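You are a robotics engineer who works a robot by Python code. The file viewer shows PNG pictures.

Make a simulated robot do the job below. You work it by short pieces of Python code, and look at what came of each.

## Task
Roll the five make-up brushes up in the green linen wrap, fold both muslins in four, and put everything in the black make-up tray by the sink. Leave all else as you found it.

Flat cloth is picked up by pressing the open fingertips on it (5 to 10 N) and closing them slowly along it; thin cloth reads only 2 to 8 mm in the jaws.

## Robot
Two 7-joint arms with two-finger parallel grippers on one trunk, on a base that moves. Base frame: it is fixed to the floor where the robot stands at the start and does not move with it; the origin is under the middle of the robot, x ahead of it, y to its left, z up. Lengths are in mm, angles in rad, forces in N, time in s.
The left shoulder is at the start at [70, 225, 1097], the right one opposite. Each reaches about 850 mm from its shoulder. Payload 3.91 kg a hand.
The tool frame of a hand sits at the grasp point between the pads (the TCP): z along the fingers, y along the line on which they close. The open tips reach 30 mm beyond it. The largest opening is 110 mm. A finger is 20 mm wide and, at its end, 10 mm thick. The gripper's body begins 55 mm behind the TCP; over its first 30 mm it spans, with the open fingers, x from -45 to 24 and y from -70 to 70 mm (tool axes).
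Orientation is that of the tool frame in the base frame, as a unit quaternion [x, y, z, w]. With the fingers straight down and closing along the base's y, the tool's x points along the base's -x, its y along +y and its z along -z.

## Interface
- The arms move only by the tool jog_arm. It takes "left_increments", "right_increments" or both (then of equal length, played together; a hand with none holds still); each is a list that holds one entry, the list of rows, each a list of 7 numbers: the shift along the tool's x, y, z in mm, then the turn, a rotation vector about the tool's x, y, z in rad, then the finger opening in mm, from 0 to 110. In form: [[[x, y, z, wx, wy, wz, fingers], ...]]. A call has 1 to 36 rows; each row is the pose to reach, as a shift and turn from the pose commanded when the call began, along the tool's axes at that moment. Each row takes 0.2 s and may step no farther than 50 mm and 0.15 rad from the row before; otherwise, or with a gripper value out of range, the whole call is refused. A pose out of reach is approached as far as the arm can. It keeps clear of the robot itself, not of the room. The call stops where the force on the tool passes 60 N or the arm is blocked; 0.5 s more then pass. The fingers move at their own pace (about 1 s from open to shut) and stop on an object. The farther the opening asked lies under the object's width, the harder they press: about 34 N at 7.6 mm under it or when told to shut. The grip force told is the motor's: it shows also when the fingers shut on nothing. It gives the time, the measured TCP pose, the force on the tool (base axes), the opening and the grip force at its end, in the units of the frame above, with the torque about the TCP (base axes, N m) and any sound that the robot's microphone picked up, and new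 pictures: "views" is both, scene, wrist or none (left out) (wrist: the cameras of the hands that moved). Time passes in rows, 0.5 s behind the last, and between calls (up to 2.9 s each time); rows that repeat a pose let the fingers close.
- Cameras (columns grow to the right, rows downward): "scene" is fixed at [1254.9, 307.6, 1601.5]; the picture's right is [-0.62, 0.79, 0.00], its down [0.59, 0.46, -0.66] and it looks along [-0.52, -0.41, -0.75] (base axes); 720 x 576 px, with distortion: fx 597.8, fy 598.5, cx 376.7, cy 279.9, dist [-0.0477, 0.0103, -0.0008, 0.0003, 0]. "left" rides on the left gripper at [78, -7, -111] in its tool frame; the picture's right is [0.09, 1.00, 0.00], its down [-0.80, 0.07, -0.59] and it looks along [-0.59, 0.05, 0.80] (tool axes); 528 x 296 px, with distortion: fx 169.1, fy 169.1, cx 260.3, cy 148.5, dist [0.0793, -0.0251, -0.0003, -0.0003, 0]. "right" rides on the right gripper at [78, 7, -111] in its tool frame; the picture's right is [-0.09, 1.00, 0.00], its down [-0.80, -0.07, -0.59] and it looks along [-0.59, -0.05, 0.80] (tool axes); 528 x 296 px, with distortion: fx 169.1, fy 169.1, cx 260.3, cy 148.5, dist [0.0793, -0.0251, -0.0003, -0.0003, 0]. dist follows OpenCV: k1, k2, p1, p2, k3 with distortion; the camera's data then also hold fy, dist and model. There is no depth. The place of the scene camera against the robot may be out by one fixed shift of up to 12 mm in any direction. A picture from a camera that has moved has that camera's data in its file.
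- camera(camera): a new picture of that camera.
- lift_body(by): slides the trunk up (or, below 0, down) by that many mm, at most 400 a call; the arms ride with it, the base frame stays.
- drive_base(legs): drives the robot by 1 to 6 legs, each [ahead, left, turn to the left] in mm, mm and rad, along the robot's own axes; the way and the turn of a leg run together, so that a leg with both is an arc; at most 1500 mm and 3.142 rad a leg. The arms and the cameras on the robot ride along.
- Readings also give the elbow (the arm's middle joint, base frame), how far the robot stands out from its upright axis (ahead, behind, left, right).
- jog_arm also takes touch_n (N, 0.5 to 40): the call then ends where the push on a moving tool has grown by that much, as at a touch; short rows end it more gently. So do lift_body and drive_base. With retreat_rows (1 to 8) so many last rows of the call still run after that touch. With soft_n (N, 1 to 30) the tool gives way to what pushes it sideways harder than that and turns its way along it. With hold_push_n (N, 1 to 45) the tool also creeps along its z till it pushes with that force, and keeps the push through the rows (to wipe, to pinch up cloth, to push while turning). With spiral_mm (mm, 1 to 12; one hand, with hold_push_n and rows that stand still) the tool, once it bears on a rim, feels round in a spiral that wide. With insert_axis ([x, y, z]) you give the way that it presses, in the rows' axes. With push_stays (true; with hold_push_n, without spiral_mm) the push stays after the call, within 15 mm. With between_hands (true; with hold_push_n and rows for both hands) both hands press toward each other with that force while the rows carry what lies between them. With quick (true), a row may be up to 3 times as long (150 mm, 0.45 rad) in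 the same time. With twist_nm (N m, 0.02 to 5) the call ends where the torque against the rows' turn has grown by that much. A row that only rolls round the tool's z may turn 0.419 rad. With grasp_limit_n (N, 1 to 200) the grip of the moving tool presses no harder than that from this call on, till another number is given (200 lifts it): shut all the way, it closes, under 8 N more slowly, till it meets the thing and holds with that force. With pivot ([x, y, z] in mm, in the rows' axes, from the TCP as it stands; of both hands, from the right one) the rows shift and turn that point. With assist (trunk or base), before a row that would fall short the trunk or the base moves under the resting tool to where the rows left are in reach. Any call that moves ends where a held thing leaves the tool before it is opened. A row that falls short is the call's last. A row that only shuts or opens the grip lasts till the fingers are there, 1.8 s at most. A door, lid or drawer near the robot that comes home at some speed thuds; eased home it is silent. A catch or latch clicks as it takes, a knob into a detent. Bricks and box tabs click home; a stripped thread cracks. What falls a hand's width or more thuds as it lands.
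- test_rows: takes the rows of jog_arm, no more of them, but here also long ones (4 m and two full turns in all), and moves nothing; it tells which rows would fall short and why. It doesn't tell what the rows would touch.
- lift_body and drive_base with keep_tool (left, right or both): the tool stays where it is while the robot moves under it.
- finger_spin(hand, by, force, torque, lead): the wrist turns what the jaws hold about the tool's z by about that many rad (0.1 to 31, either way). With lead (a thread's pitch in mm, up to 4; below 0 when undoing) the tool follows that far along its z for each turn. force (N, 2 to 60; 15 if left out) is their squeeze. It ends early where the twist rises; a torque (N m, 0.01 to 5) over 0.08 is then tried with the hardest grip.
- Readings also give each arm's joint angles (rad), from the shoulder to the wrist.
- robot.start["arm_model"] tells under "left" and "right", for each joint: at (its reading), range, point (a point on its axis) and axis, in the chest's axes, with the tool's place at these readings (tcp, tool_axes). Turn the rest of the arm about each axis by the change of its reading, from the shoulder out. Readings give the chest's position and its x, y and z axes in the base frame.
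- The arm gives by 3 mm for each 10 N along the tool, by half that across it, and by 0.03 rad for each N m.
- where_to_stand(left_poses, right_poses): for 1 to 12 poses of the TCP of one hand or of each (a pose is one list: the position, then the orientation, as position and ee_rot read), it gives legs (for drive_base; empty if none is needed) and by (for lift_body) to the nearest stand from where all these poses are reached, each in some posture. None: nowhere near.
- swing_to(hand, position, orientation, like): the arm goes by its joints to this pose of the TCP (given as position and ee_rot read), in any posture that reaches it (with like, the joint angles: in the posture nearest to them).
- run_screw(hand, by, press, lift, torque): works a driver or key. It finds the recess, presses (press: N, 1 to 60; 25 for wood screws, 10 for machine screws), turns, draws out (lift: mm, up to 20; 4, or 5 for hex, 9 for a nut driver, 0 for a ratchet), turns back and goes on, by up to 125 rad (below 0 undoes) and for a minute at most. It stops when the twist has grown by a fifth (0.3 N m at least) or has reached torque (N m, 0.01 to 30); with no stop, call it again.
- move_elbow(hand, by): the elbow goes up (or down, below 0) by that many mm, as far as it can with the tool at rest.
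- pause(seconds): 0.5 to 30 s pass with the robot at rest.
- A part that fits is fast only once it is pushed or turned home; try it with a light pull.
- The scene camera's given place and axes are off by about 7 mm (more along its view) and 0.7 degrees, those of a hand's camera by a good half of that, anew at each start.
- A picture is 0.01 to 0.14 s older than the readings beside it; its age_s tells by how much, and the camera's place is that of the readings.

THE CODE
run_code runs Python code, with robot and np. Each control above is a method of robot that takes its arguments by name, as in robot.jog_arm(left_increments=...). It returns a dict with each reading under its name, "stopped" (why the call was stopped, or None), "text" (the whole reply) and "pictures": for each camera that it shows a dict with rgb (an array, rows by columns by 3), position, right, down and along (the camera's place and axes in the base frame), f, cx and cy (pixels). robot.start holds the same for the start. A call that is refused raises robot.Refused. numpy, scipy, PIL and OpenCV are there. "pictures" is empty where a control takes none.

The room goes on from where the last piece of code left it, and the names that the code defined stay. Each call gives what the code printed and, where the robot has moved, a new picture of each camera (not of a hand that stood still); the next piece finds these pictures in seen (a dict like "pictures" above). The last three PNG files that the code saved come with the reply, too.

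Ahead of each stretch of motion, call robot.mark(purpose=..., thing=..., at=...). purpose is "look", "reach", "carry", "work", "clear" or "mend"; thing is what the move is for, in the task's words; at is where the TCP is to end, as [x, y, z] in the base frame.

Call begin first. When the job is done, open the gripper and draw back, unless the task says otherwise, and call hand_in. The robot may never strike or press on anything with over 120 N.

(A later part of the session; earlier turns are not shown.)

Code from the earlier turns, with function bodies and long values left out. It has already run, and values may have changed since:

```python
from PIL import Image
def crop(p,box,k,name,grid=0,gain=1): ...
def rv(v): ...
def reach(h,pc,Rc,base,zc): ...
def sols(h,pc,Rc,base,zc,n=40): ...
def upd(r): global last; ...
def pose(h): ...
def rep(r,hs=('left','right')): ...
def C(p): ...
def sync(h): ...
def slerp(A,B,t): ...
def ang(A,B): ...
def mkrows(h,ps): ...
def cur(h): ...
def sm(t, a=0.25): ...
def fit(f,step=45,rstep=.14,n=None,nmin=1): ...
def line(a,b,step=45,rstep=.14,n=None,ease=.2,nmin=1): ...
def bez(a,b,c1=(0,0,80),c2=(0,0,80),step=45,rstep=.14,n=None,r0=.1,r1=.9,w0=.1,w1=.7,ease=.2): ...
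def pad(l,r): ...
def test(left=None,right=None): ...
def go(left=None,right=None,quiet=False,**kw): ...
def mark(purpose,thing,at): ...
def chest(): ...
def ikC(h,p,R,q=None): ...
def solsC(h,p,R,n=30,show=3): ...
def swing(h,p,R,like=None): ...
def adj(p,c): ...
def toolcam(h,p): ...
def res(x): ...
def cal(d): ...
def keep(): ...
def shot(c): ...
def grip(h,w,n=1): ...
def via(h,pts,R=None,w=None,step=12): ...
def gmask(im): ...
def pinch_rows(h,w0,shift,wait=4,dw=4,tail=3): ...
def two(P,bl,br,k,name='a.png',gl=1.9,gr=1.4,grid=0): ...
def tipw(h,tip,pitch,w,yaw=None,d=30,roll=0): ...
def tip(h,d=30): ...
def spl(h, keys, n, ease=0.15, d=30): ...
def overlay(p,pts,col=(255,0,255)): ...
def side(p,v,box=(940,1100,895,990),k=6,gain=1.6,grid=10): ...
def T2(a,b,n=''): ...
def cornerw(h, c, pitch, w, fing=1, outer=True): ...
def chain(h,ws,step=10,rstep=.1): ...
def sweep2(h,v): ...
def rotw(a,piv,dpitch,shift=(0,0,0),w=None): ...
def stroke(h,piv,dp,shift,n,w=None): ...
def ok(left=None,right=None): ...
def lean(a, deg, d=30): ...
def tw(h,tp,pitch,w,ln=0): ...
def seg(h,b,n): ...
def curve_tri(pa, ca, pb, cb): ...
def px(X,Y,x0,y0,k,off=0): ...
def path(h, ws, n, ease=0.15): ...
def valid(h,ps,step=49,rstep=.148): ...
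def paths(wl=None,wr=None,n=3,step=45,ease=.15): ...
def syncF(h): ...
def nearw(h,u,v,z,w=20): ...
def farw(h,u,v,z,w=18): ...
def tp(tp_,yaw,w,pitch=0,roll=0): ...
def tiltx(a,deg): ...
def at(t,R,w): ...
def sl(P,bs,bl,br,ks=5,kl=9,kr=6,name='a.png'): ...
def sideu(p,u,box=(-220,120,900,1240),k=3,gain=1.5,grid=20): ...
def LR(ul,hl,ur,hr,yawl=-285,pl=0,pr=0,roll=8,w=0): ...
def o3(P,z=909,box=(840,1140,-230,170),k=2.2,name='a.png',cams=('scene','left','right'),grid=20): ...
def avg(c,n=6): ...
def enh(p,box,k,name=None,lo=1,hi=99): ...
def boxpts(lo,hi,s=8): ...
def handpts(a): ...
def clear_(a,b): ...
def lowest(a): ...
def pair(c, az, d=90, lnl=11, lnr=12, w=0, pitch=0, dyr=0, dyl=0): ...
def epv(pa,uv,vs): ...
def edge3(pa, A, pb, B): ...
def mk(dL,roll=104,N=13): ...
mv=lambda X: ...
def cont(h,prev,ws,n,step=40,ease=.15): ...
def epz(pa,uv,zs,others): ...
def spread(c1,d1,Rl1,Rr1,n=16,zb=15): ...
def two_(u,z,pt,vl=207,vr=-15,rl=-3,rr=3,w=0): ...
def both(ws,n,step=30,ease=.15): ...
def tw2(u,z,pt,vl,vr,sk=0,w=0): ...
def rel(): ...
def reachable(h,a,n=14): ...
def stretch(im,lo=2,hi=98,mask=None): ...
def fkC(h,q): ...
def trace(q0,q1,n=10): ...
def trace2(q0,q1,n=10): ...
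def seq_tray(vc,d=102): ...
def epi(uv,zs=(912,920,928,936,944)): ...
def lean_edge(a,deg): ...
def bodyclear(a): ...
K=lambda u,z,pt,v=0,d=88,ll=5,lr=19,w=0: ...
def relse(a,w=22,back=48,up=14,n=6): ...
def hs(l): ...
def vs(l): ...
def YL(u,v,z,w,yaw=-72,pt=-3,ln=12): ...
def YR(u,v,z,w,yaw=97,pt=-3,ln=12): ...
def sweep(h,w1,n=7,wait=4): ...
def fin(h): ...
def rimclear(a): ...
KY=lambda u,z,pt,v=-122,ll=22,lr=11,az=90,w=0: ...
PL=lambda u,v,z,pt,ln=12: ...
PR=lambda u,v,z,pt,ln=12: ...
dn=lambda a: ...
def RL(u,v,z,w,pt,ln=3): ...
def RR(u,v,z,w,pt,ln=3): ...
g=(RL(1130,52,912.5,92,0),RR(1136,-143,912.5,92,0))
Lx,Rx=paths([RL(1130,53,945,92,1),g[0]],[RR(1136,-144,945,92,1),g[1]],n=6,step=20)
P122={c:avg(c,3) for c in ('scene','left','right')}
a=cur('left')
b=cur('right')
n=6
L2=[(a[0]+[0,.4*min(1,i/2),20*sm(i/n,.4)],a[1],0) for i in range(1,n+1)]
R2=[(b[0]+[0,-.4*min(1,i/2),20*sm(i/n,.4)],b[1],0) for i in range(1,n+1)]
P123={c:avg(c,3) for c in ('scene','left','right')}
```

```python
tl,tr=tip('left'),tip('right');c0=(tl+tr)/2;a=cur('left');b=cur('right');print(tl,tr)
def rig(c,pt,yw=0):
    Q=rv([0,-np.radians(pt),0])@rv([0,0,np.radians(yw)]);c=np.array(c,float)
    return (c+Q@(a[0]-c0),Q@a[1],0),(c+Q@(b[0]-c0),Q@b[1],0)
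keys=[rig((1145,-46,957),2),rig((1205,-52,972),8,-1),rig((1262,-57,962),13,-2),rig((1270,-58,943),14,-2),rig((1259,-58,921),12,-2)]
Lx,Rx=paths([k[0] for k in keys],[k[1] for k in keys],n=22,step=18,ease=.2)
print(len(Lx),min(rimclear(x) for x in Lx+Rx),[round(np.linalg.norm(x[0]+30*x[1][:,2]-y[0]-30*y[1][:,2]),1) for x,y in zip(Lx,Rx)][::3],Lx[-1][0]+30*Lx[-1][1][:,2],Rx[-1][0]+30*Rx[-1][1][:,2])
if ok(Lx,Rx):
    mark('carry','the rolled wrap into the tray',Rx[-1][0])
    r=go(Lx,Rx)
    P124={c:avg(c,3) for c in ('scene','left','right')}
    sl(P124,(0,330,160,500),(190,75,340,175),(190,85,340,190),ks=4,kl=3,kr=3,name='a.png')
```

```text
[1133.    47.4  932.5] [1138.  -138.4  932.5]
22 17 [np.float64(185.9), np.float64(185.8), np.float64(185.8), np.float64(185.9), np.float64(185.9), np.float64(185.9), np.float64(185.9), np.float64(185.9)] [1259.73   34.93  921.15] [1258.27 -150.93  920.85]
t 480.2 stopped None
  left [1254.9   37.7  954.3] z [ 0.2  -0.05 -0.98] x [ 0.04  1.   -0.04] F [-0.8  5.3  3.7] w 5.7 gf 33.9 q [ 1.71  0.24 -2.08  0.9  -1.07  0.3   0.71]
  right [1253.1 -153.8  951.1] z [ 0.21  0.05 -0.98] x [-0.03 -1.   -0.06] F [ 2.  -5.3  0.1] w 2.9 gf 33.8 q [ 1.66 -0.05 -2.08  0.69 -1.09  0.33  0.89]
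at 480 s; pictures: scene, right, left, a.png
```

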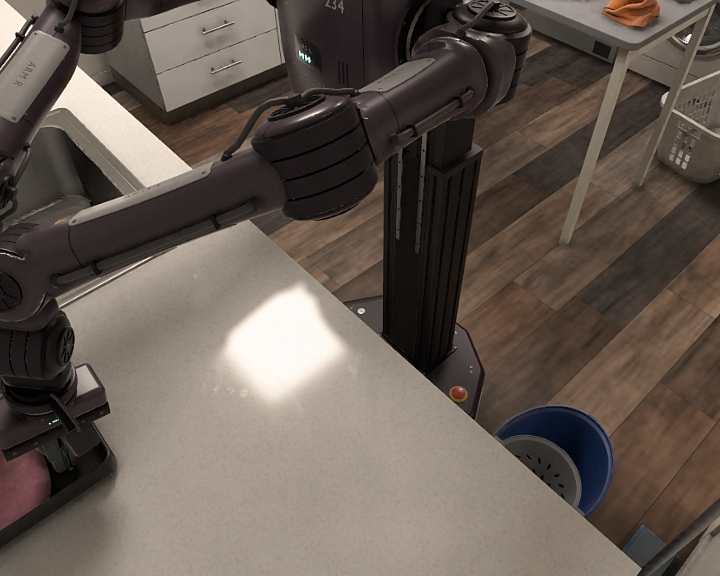

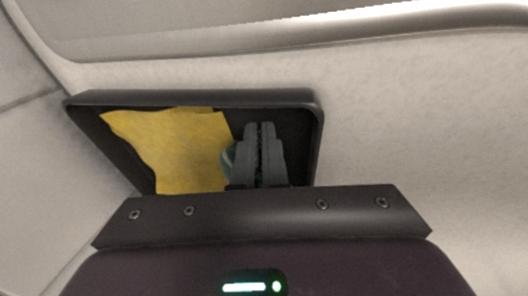

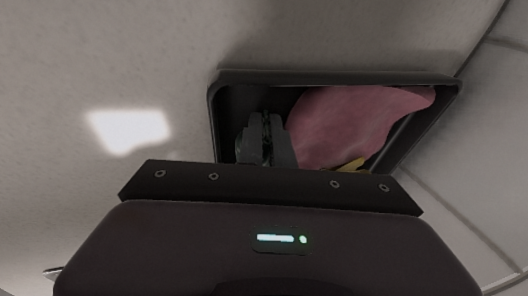

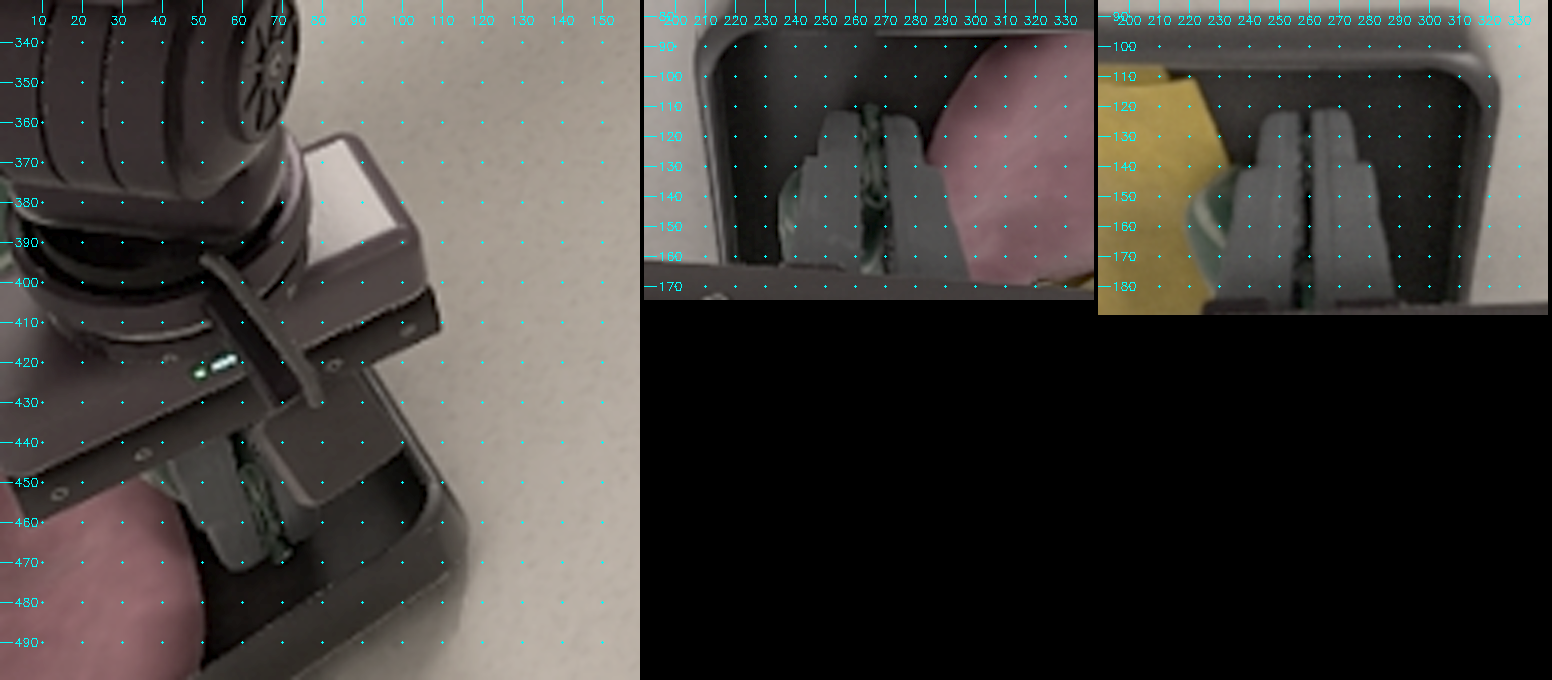

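```python
a=cur('left');b=cur('right')
def relr(x,sg):
    p,R,_=x;o=[(p+[1,sg*1,0.5],R,14),(p+[2,sg*2,1.5],R,24),(p+[3,sg*3,3],R,34),(p+[3,sg*4,4],R,34)]
    n=7
    for i in range(1,n+1):
        s=sm(i/n,.3);o.append((p+np.array([3,sg*4,4])-R[:,2]*70*s+np.array([4*s,sg*12*s**.7,0]),R,34+8*s))
    return o
Lx,Rx=relr(a,1),relr(b,-1)
print([rimclear(x) for x in Lx],[rimclear(x) for x in Rx])
if ok(Lx,Rx):
    mark('clear','the rolled wrap, let go in the tray',Rx[-1][0])
    r=go(Lx,Rx)
    P125={c:avg(c,6) for c in ('scene','left','right')}
    sl(P125,None,(190,50,420,175),(90,60,330,190),kl=3,kr=3,name='a.png')
    o3(P125,935,box=(1200,1460,-210,90),k=2.5,name='b.png',cams=('left','right'))
```

```text
[13, 9, 5, 6, 5, 5, 7, 19, 33, 42, 46] [11, 7, 4, 4, 4, 4, 5, 18, 32, 42, 45]
t 486.5 stopped None
  left [1245.8   56.6 1025.1] z [ 0.2  -0.05 -0.98] x [ 0.05  1.   -0.04] F [-0.6 -0.  -0.1] w 40.7 gf 0.0 q [ 1.86  0.32 -2.07  1.02 -1.16  0.35  0.7 ]
  right [1243.4 -172.6 1022.9] z [ 0.2   0.05 -0.98] x [-0.02 -1.   -0.06] F [ 0.7  0.3 -0.4] w 41.9 gf 0.2 q [ 1.82  0.06 -2.05  0.87 -1.18  0.36  0.9 ]
at 487 s; pictures: scene, right, left, a.png, b.png
```

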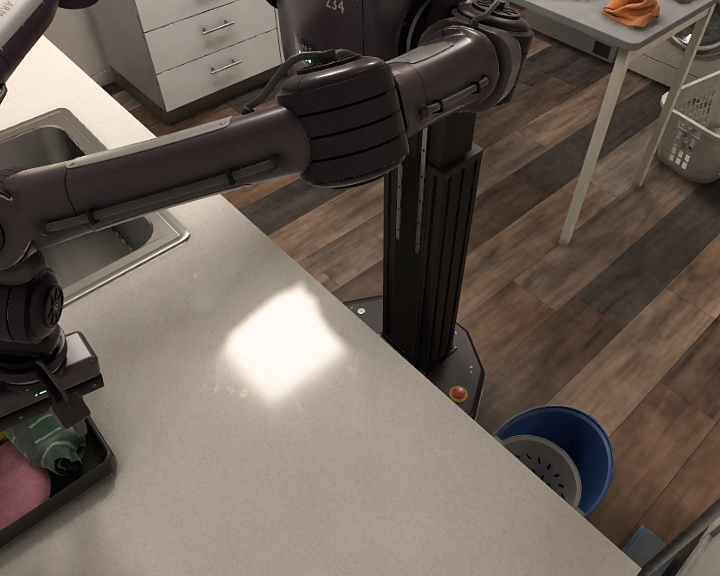

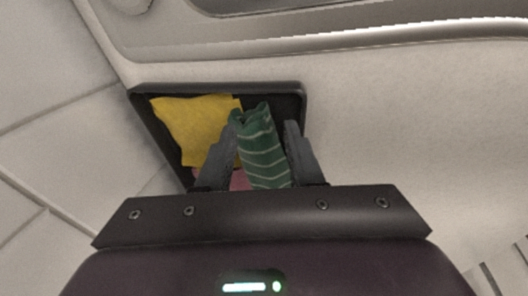

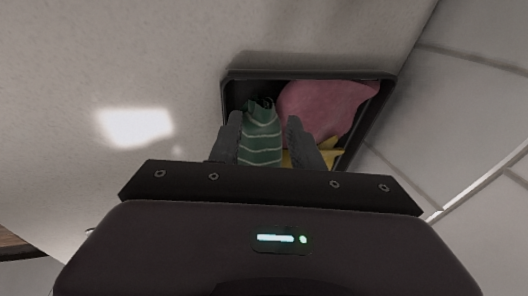

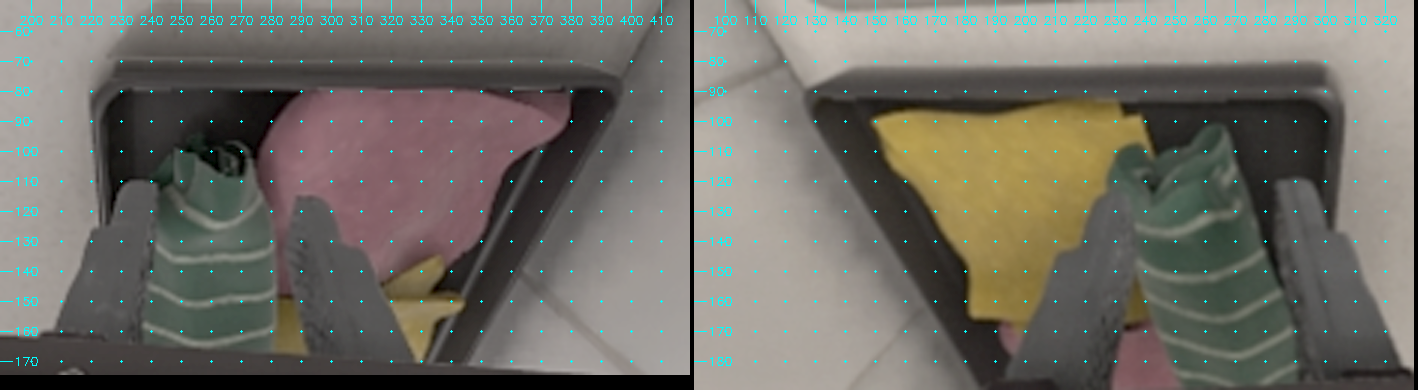

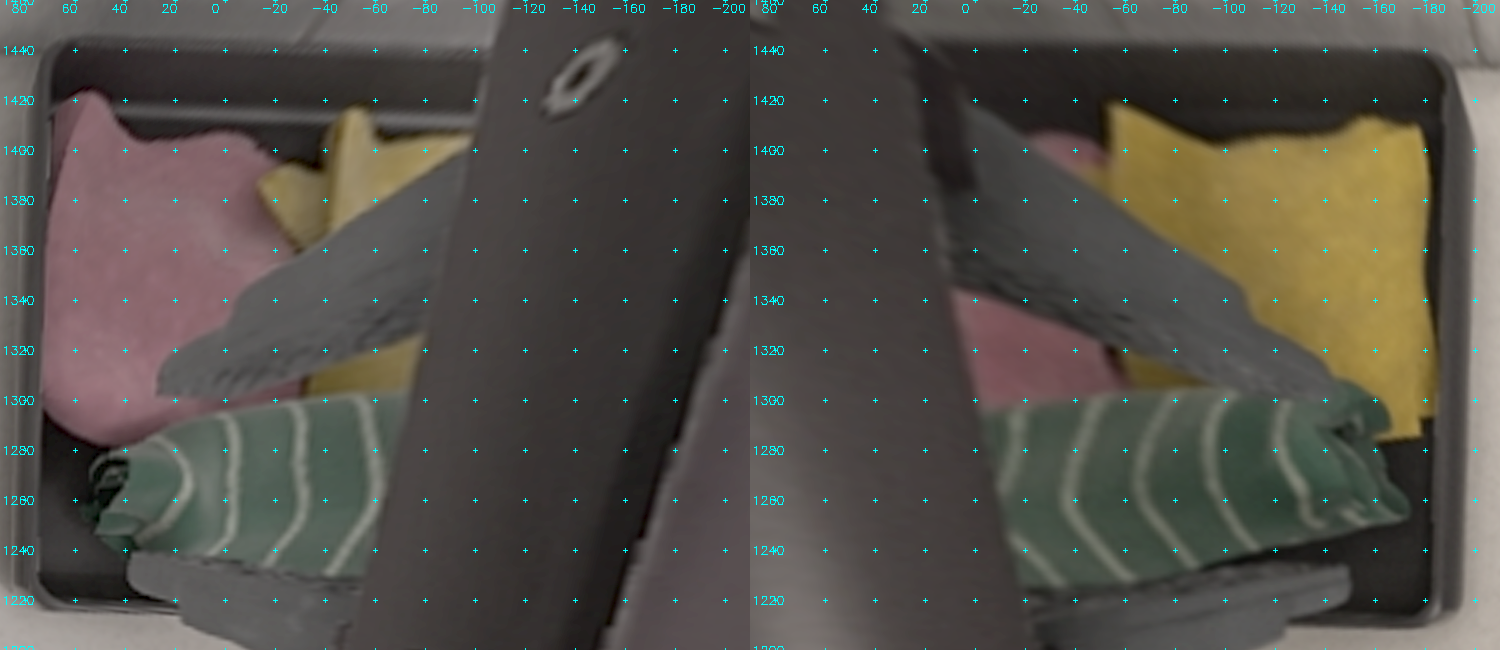

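```python
Lx,Rx=paths([tp((1170,80,1060),-90,60,16,0),tp((1030,130,1085),-90,80,18,0)],[tp((1170,-185,1060),90,60,16,0),tp((1030,-230,1085),90,80,18,0)],n=9,step=40)
if ok(Lx,Rx):
    mark('clear','hands away from the tray',Rx[-1][0])
    r=go(Lx,Rx)
    P126={c:avg(c,8) for c in ('scene','left','right')}
    o3(P126,930,box=(1190,1470,-220,100),k=2.3,name='b.png')
    crop(P126['scene'],(0,310,140,560),4,'a.png',gain=1.5,grid=20)
```

```text
t 488.9 stopped None
  left [1020.6  131.2 1115.6] z [ 0.3   0.   -0.95] x [0. 1. 0.] F [ 0.1 -0.4  0.3] w 78.5 gf 0.0 q [ 2.46  1.01 -2.16  2.2  -1.33  0.19  1.12]
  right [1020.4 -230.3 1114. ] z [ 0.31  0.   -0.95] x [-0. -1. -0.] F [-0.8 -1.4  1.2] w 78.9 gf 0.1 q [ 2.33  0.61 -1.98  2.14 -1.25  0.22  1.49]
at 489 s; pictures: scene, right, left, b.png, a.png
```

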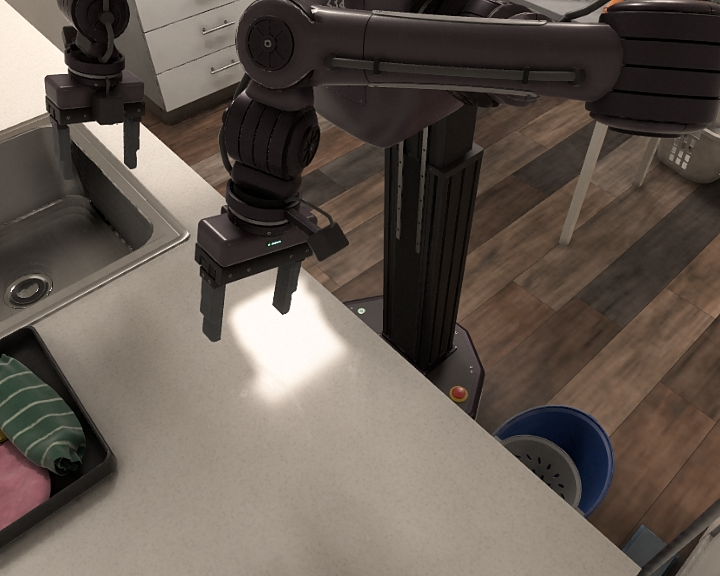

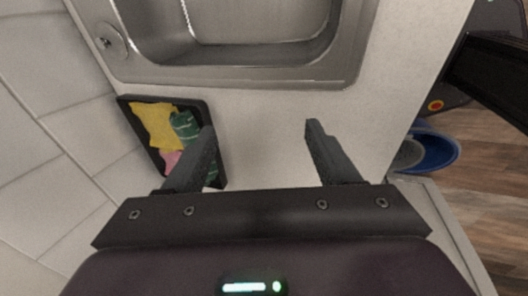

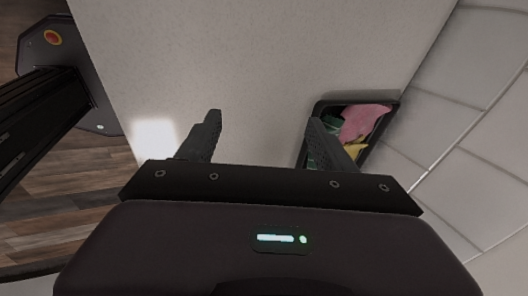

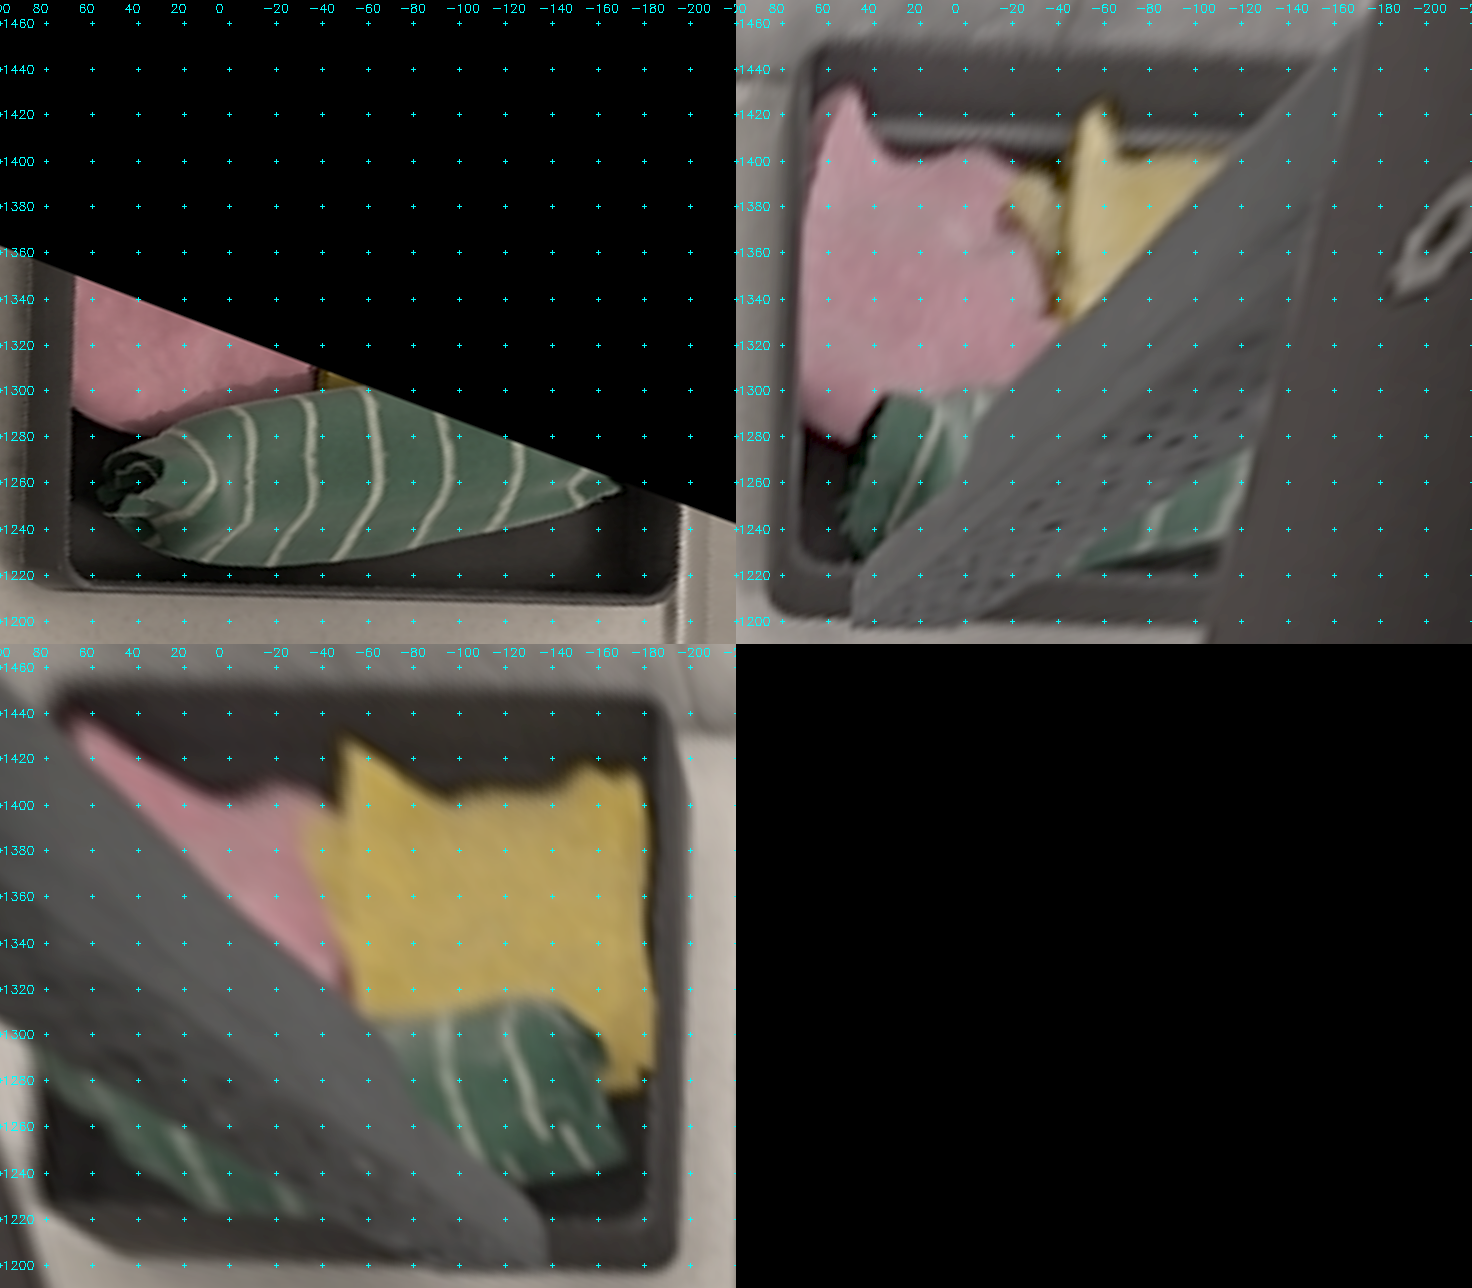

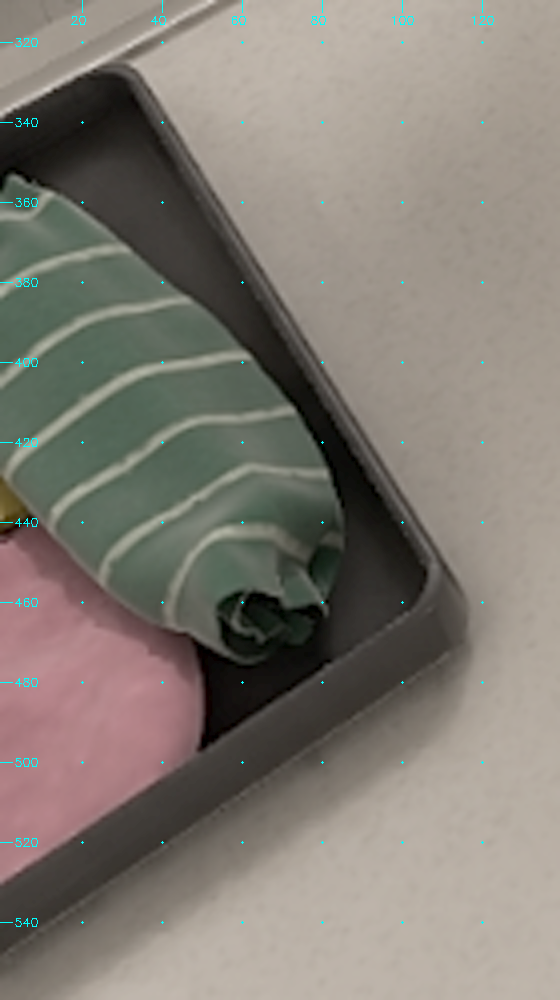

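```python
s0=robot.start['pictures']['scene']['rgb'];s1=P126['scene']['rgb']
Image.fromarray(np.hstack([s0,s1])).save('a.png')
z=lambda s:np.array(Image.fromarray((255*(s[310:560,0:140]/255.)**(1/1.5)).astype(np.uint8)).resize((560,1000),Image.LANCZOS))
Image.fromarray(np.hstack([z(s0),z(s1)])).save('b.png')
```

```text
at 489 s; pictures: a.png, b.png
```

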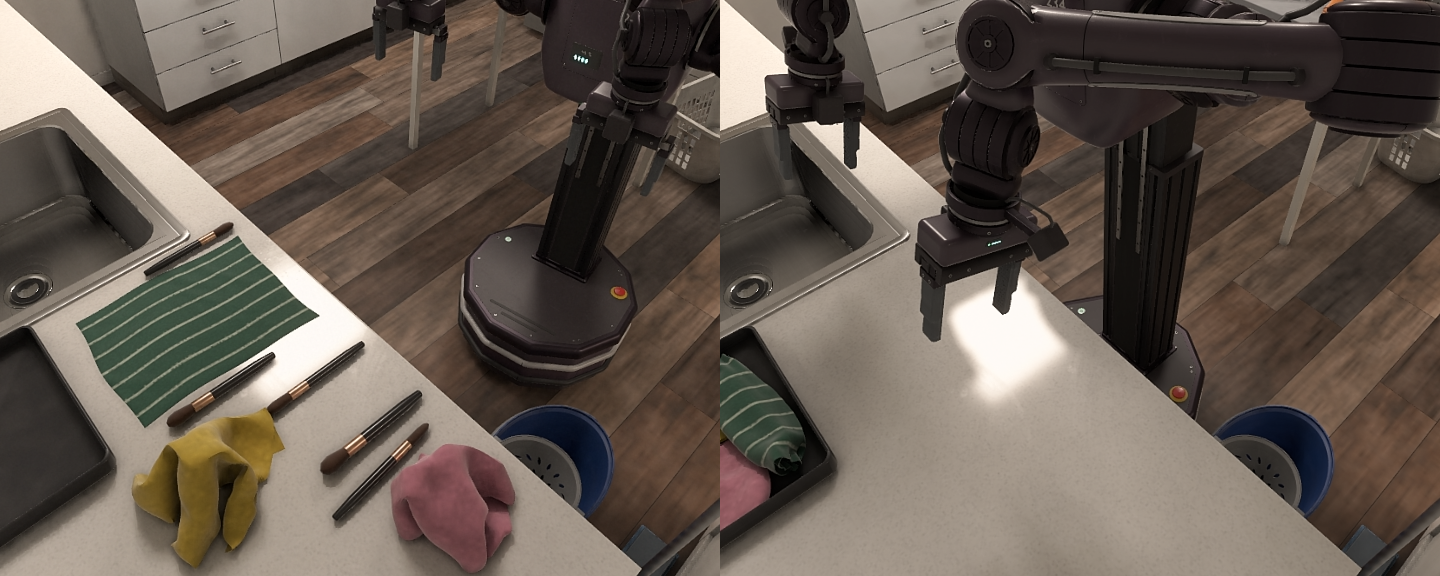

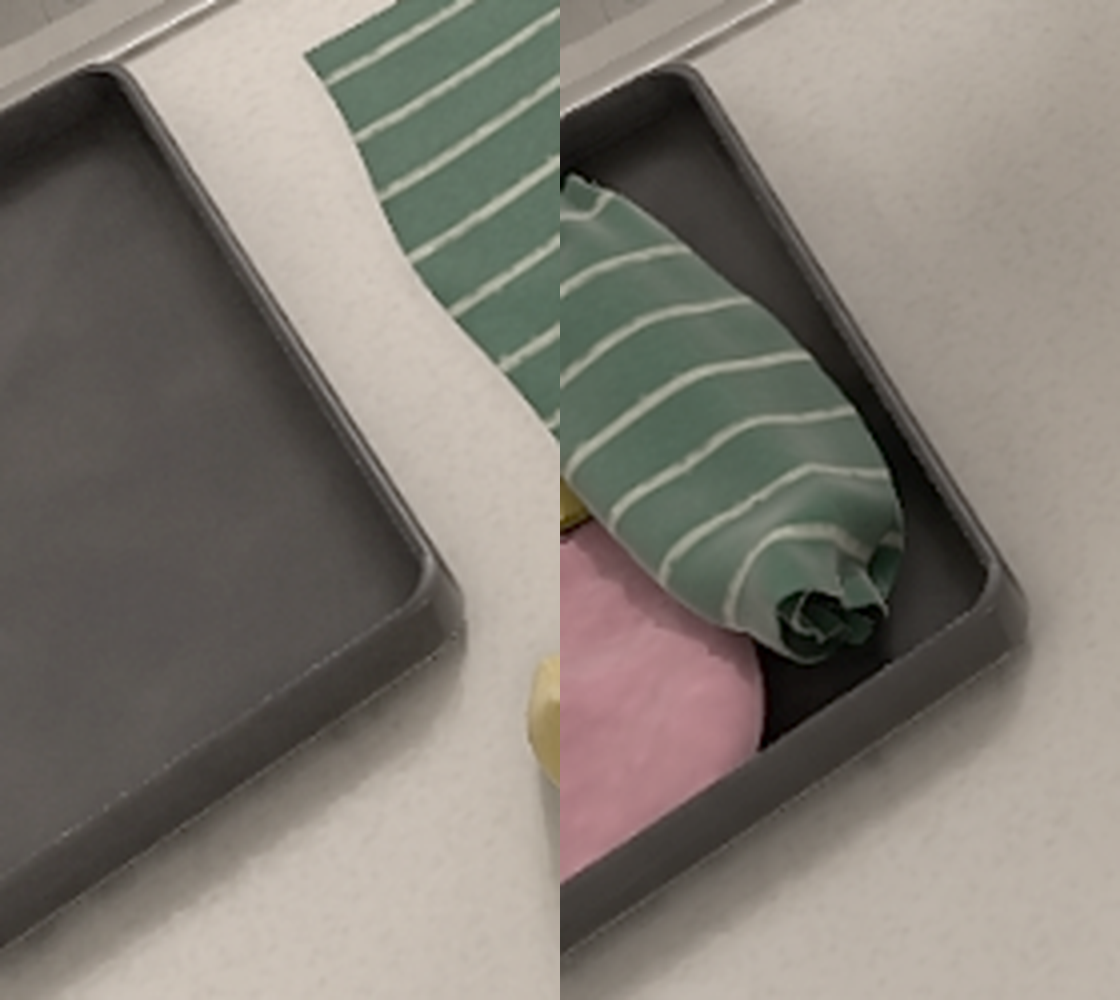

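Request:
hand_in()

```text
Handed in.
```

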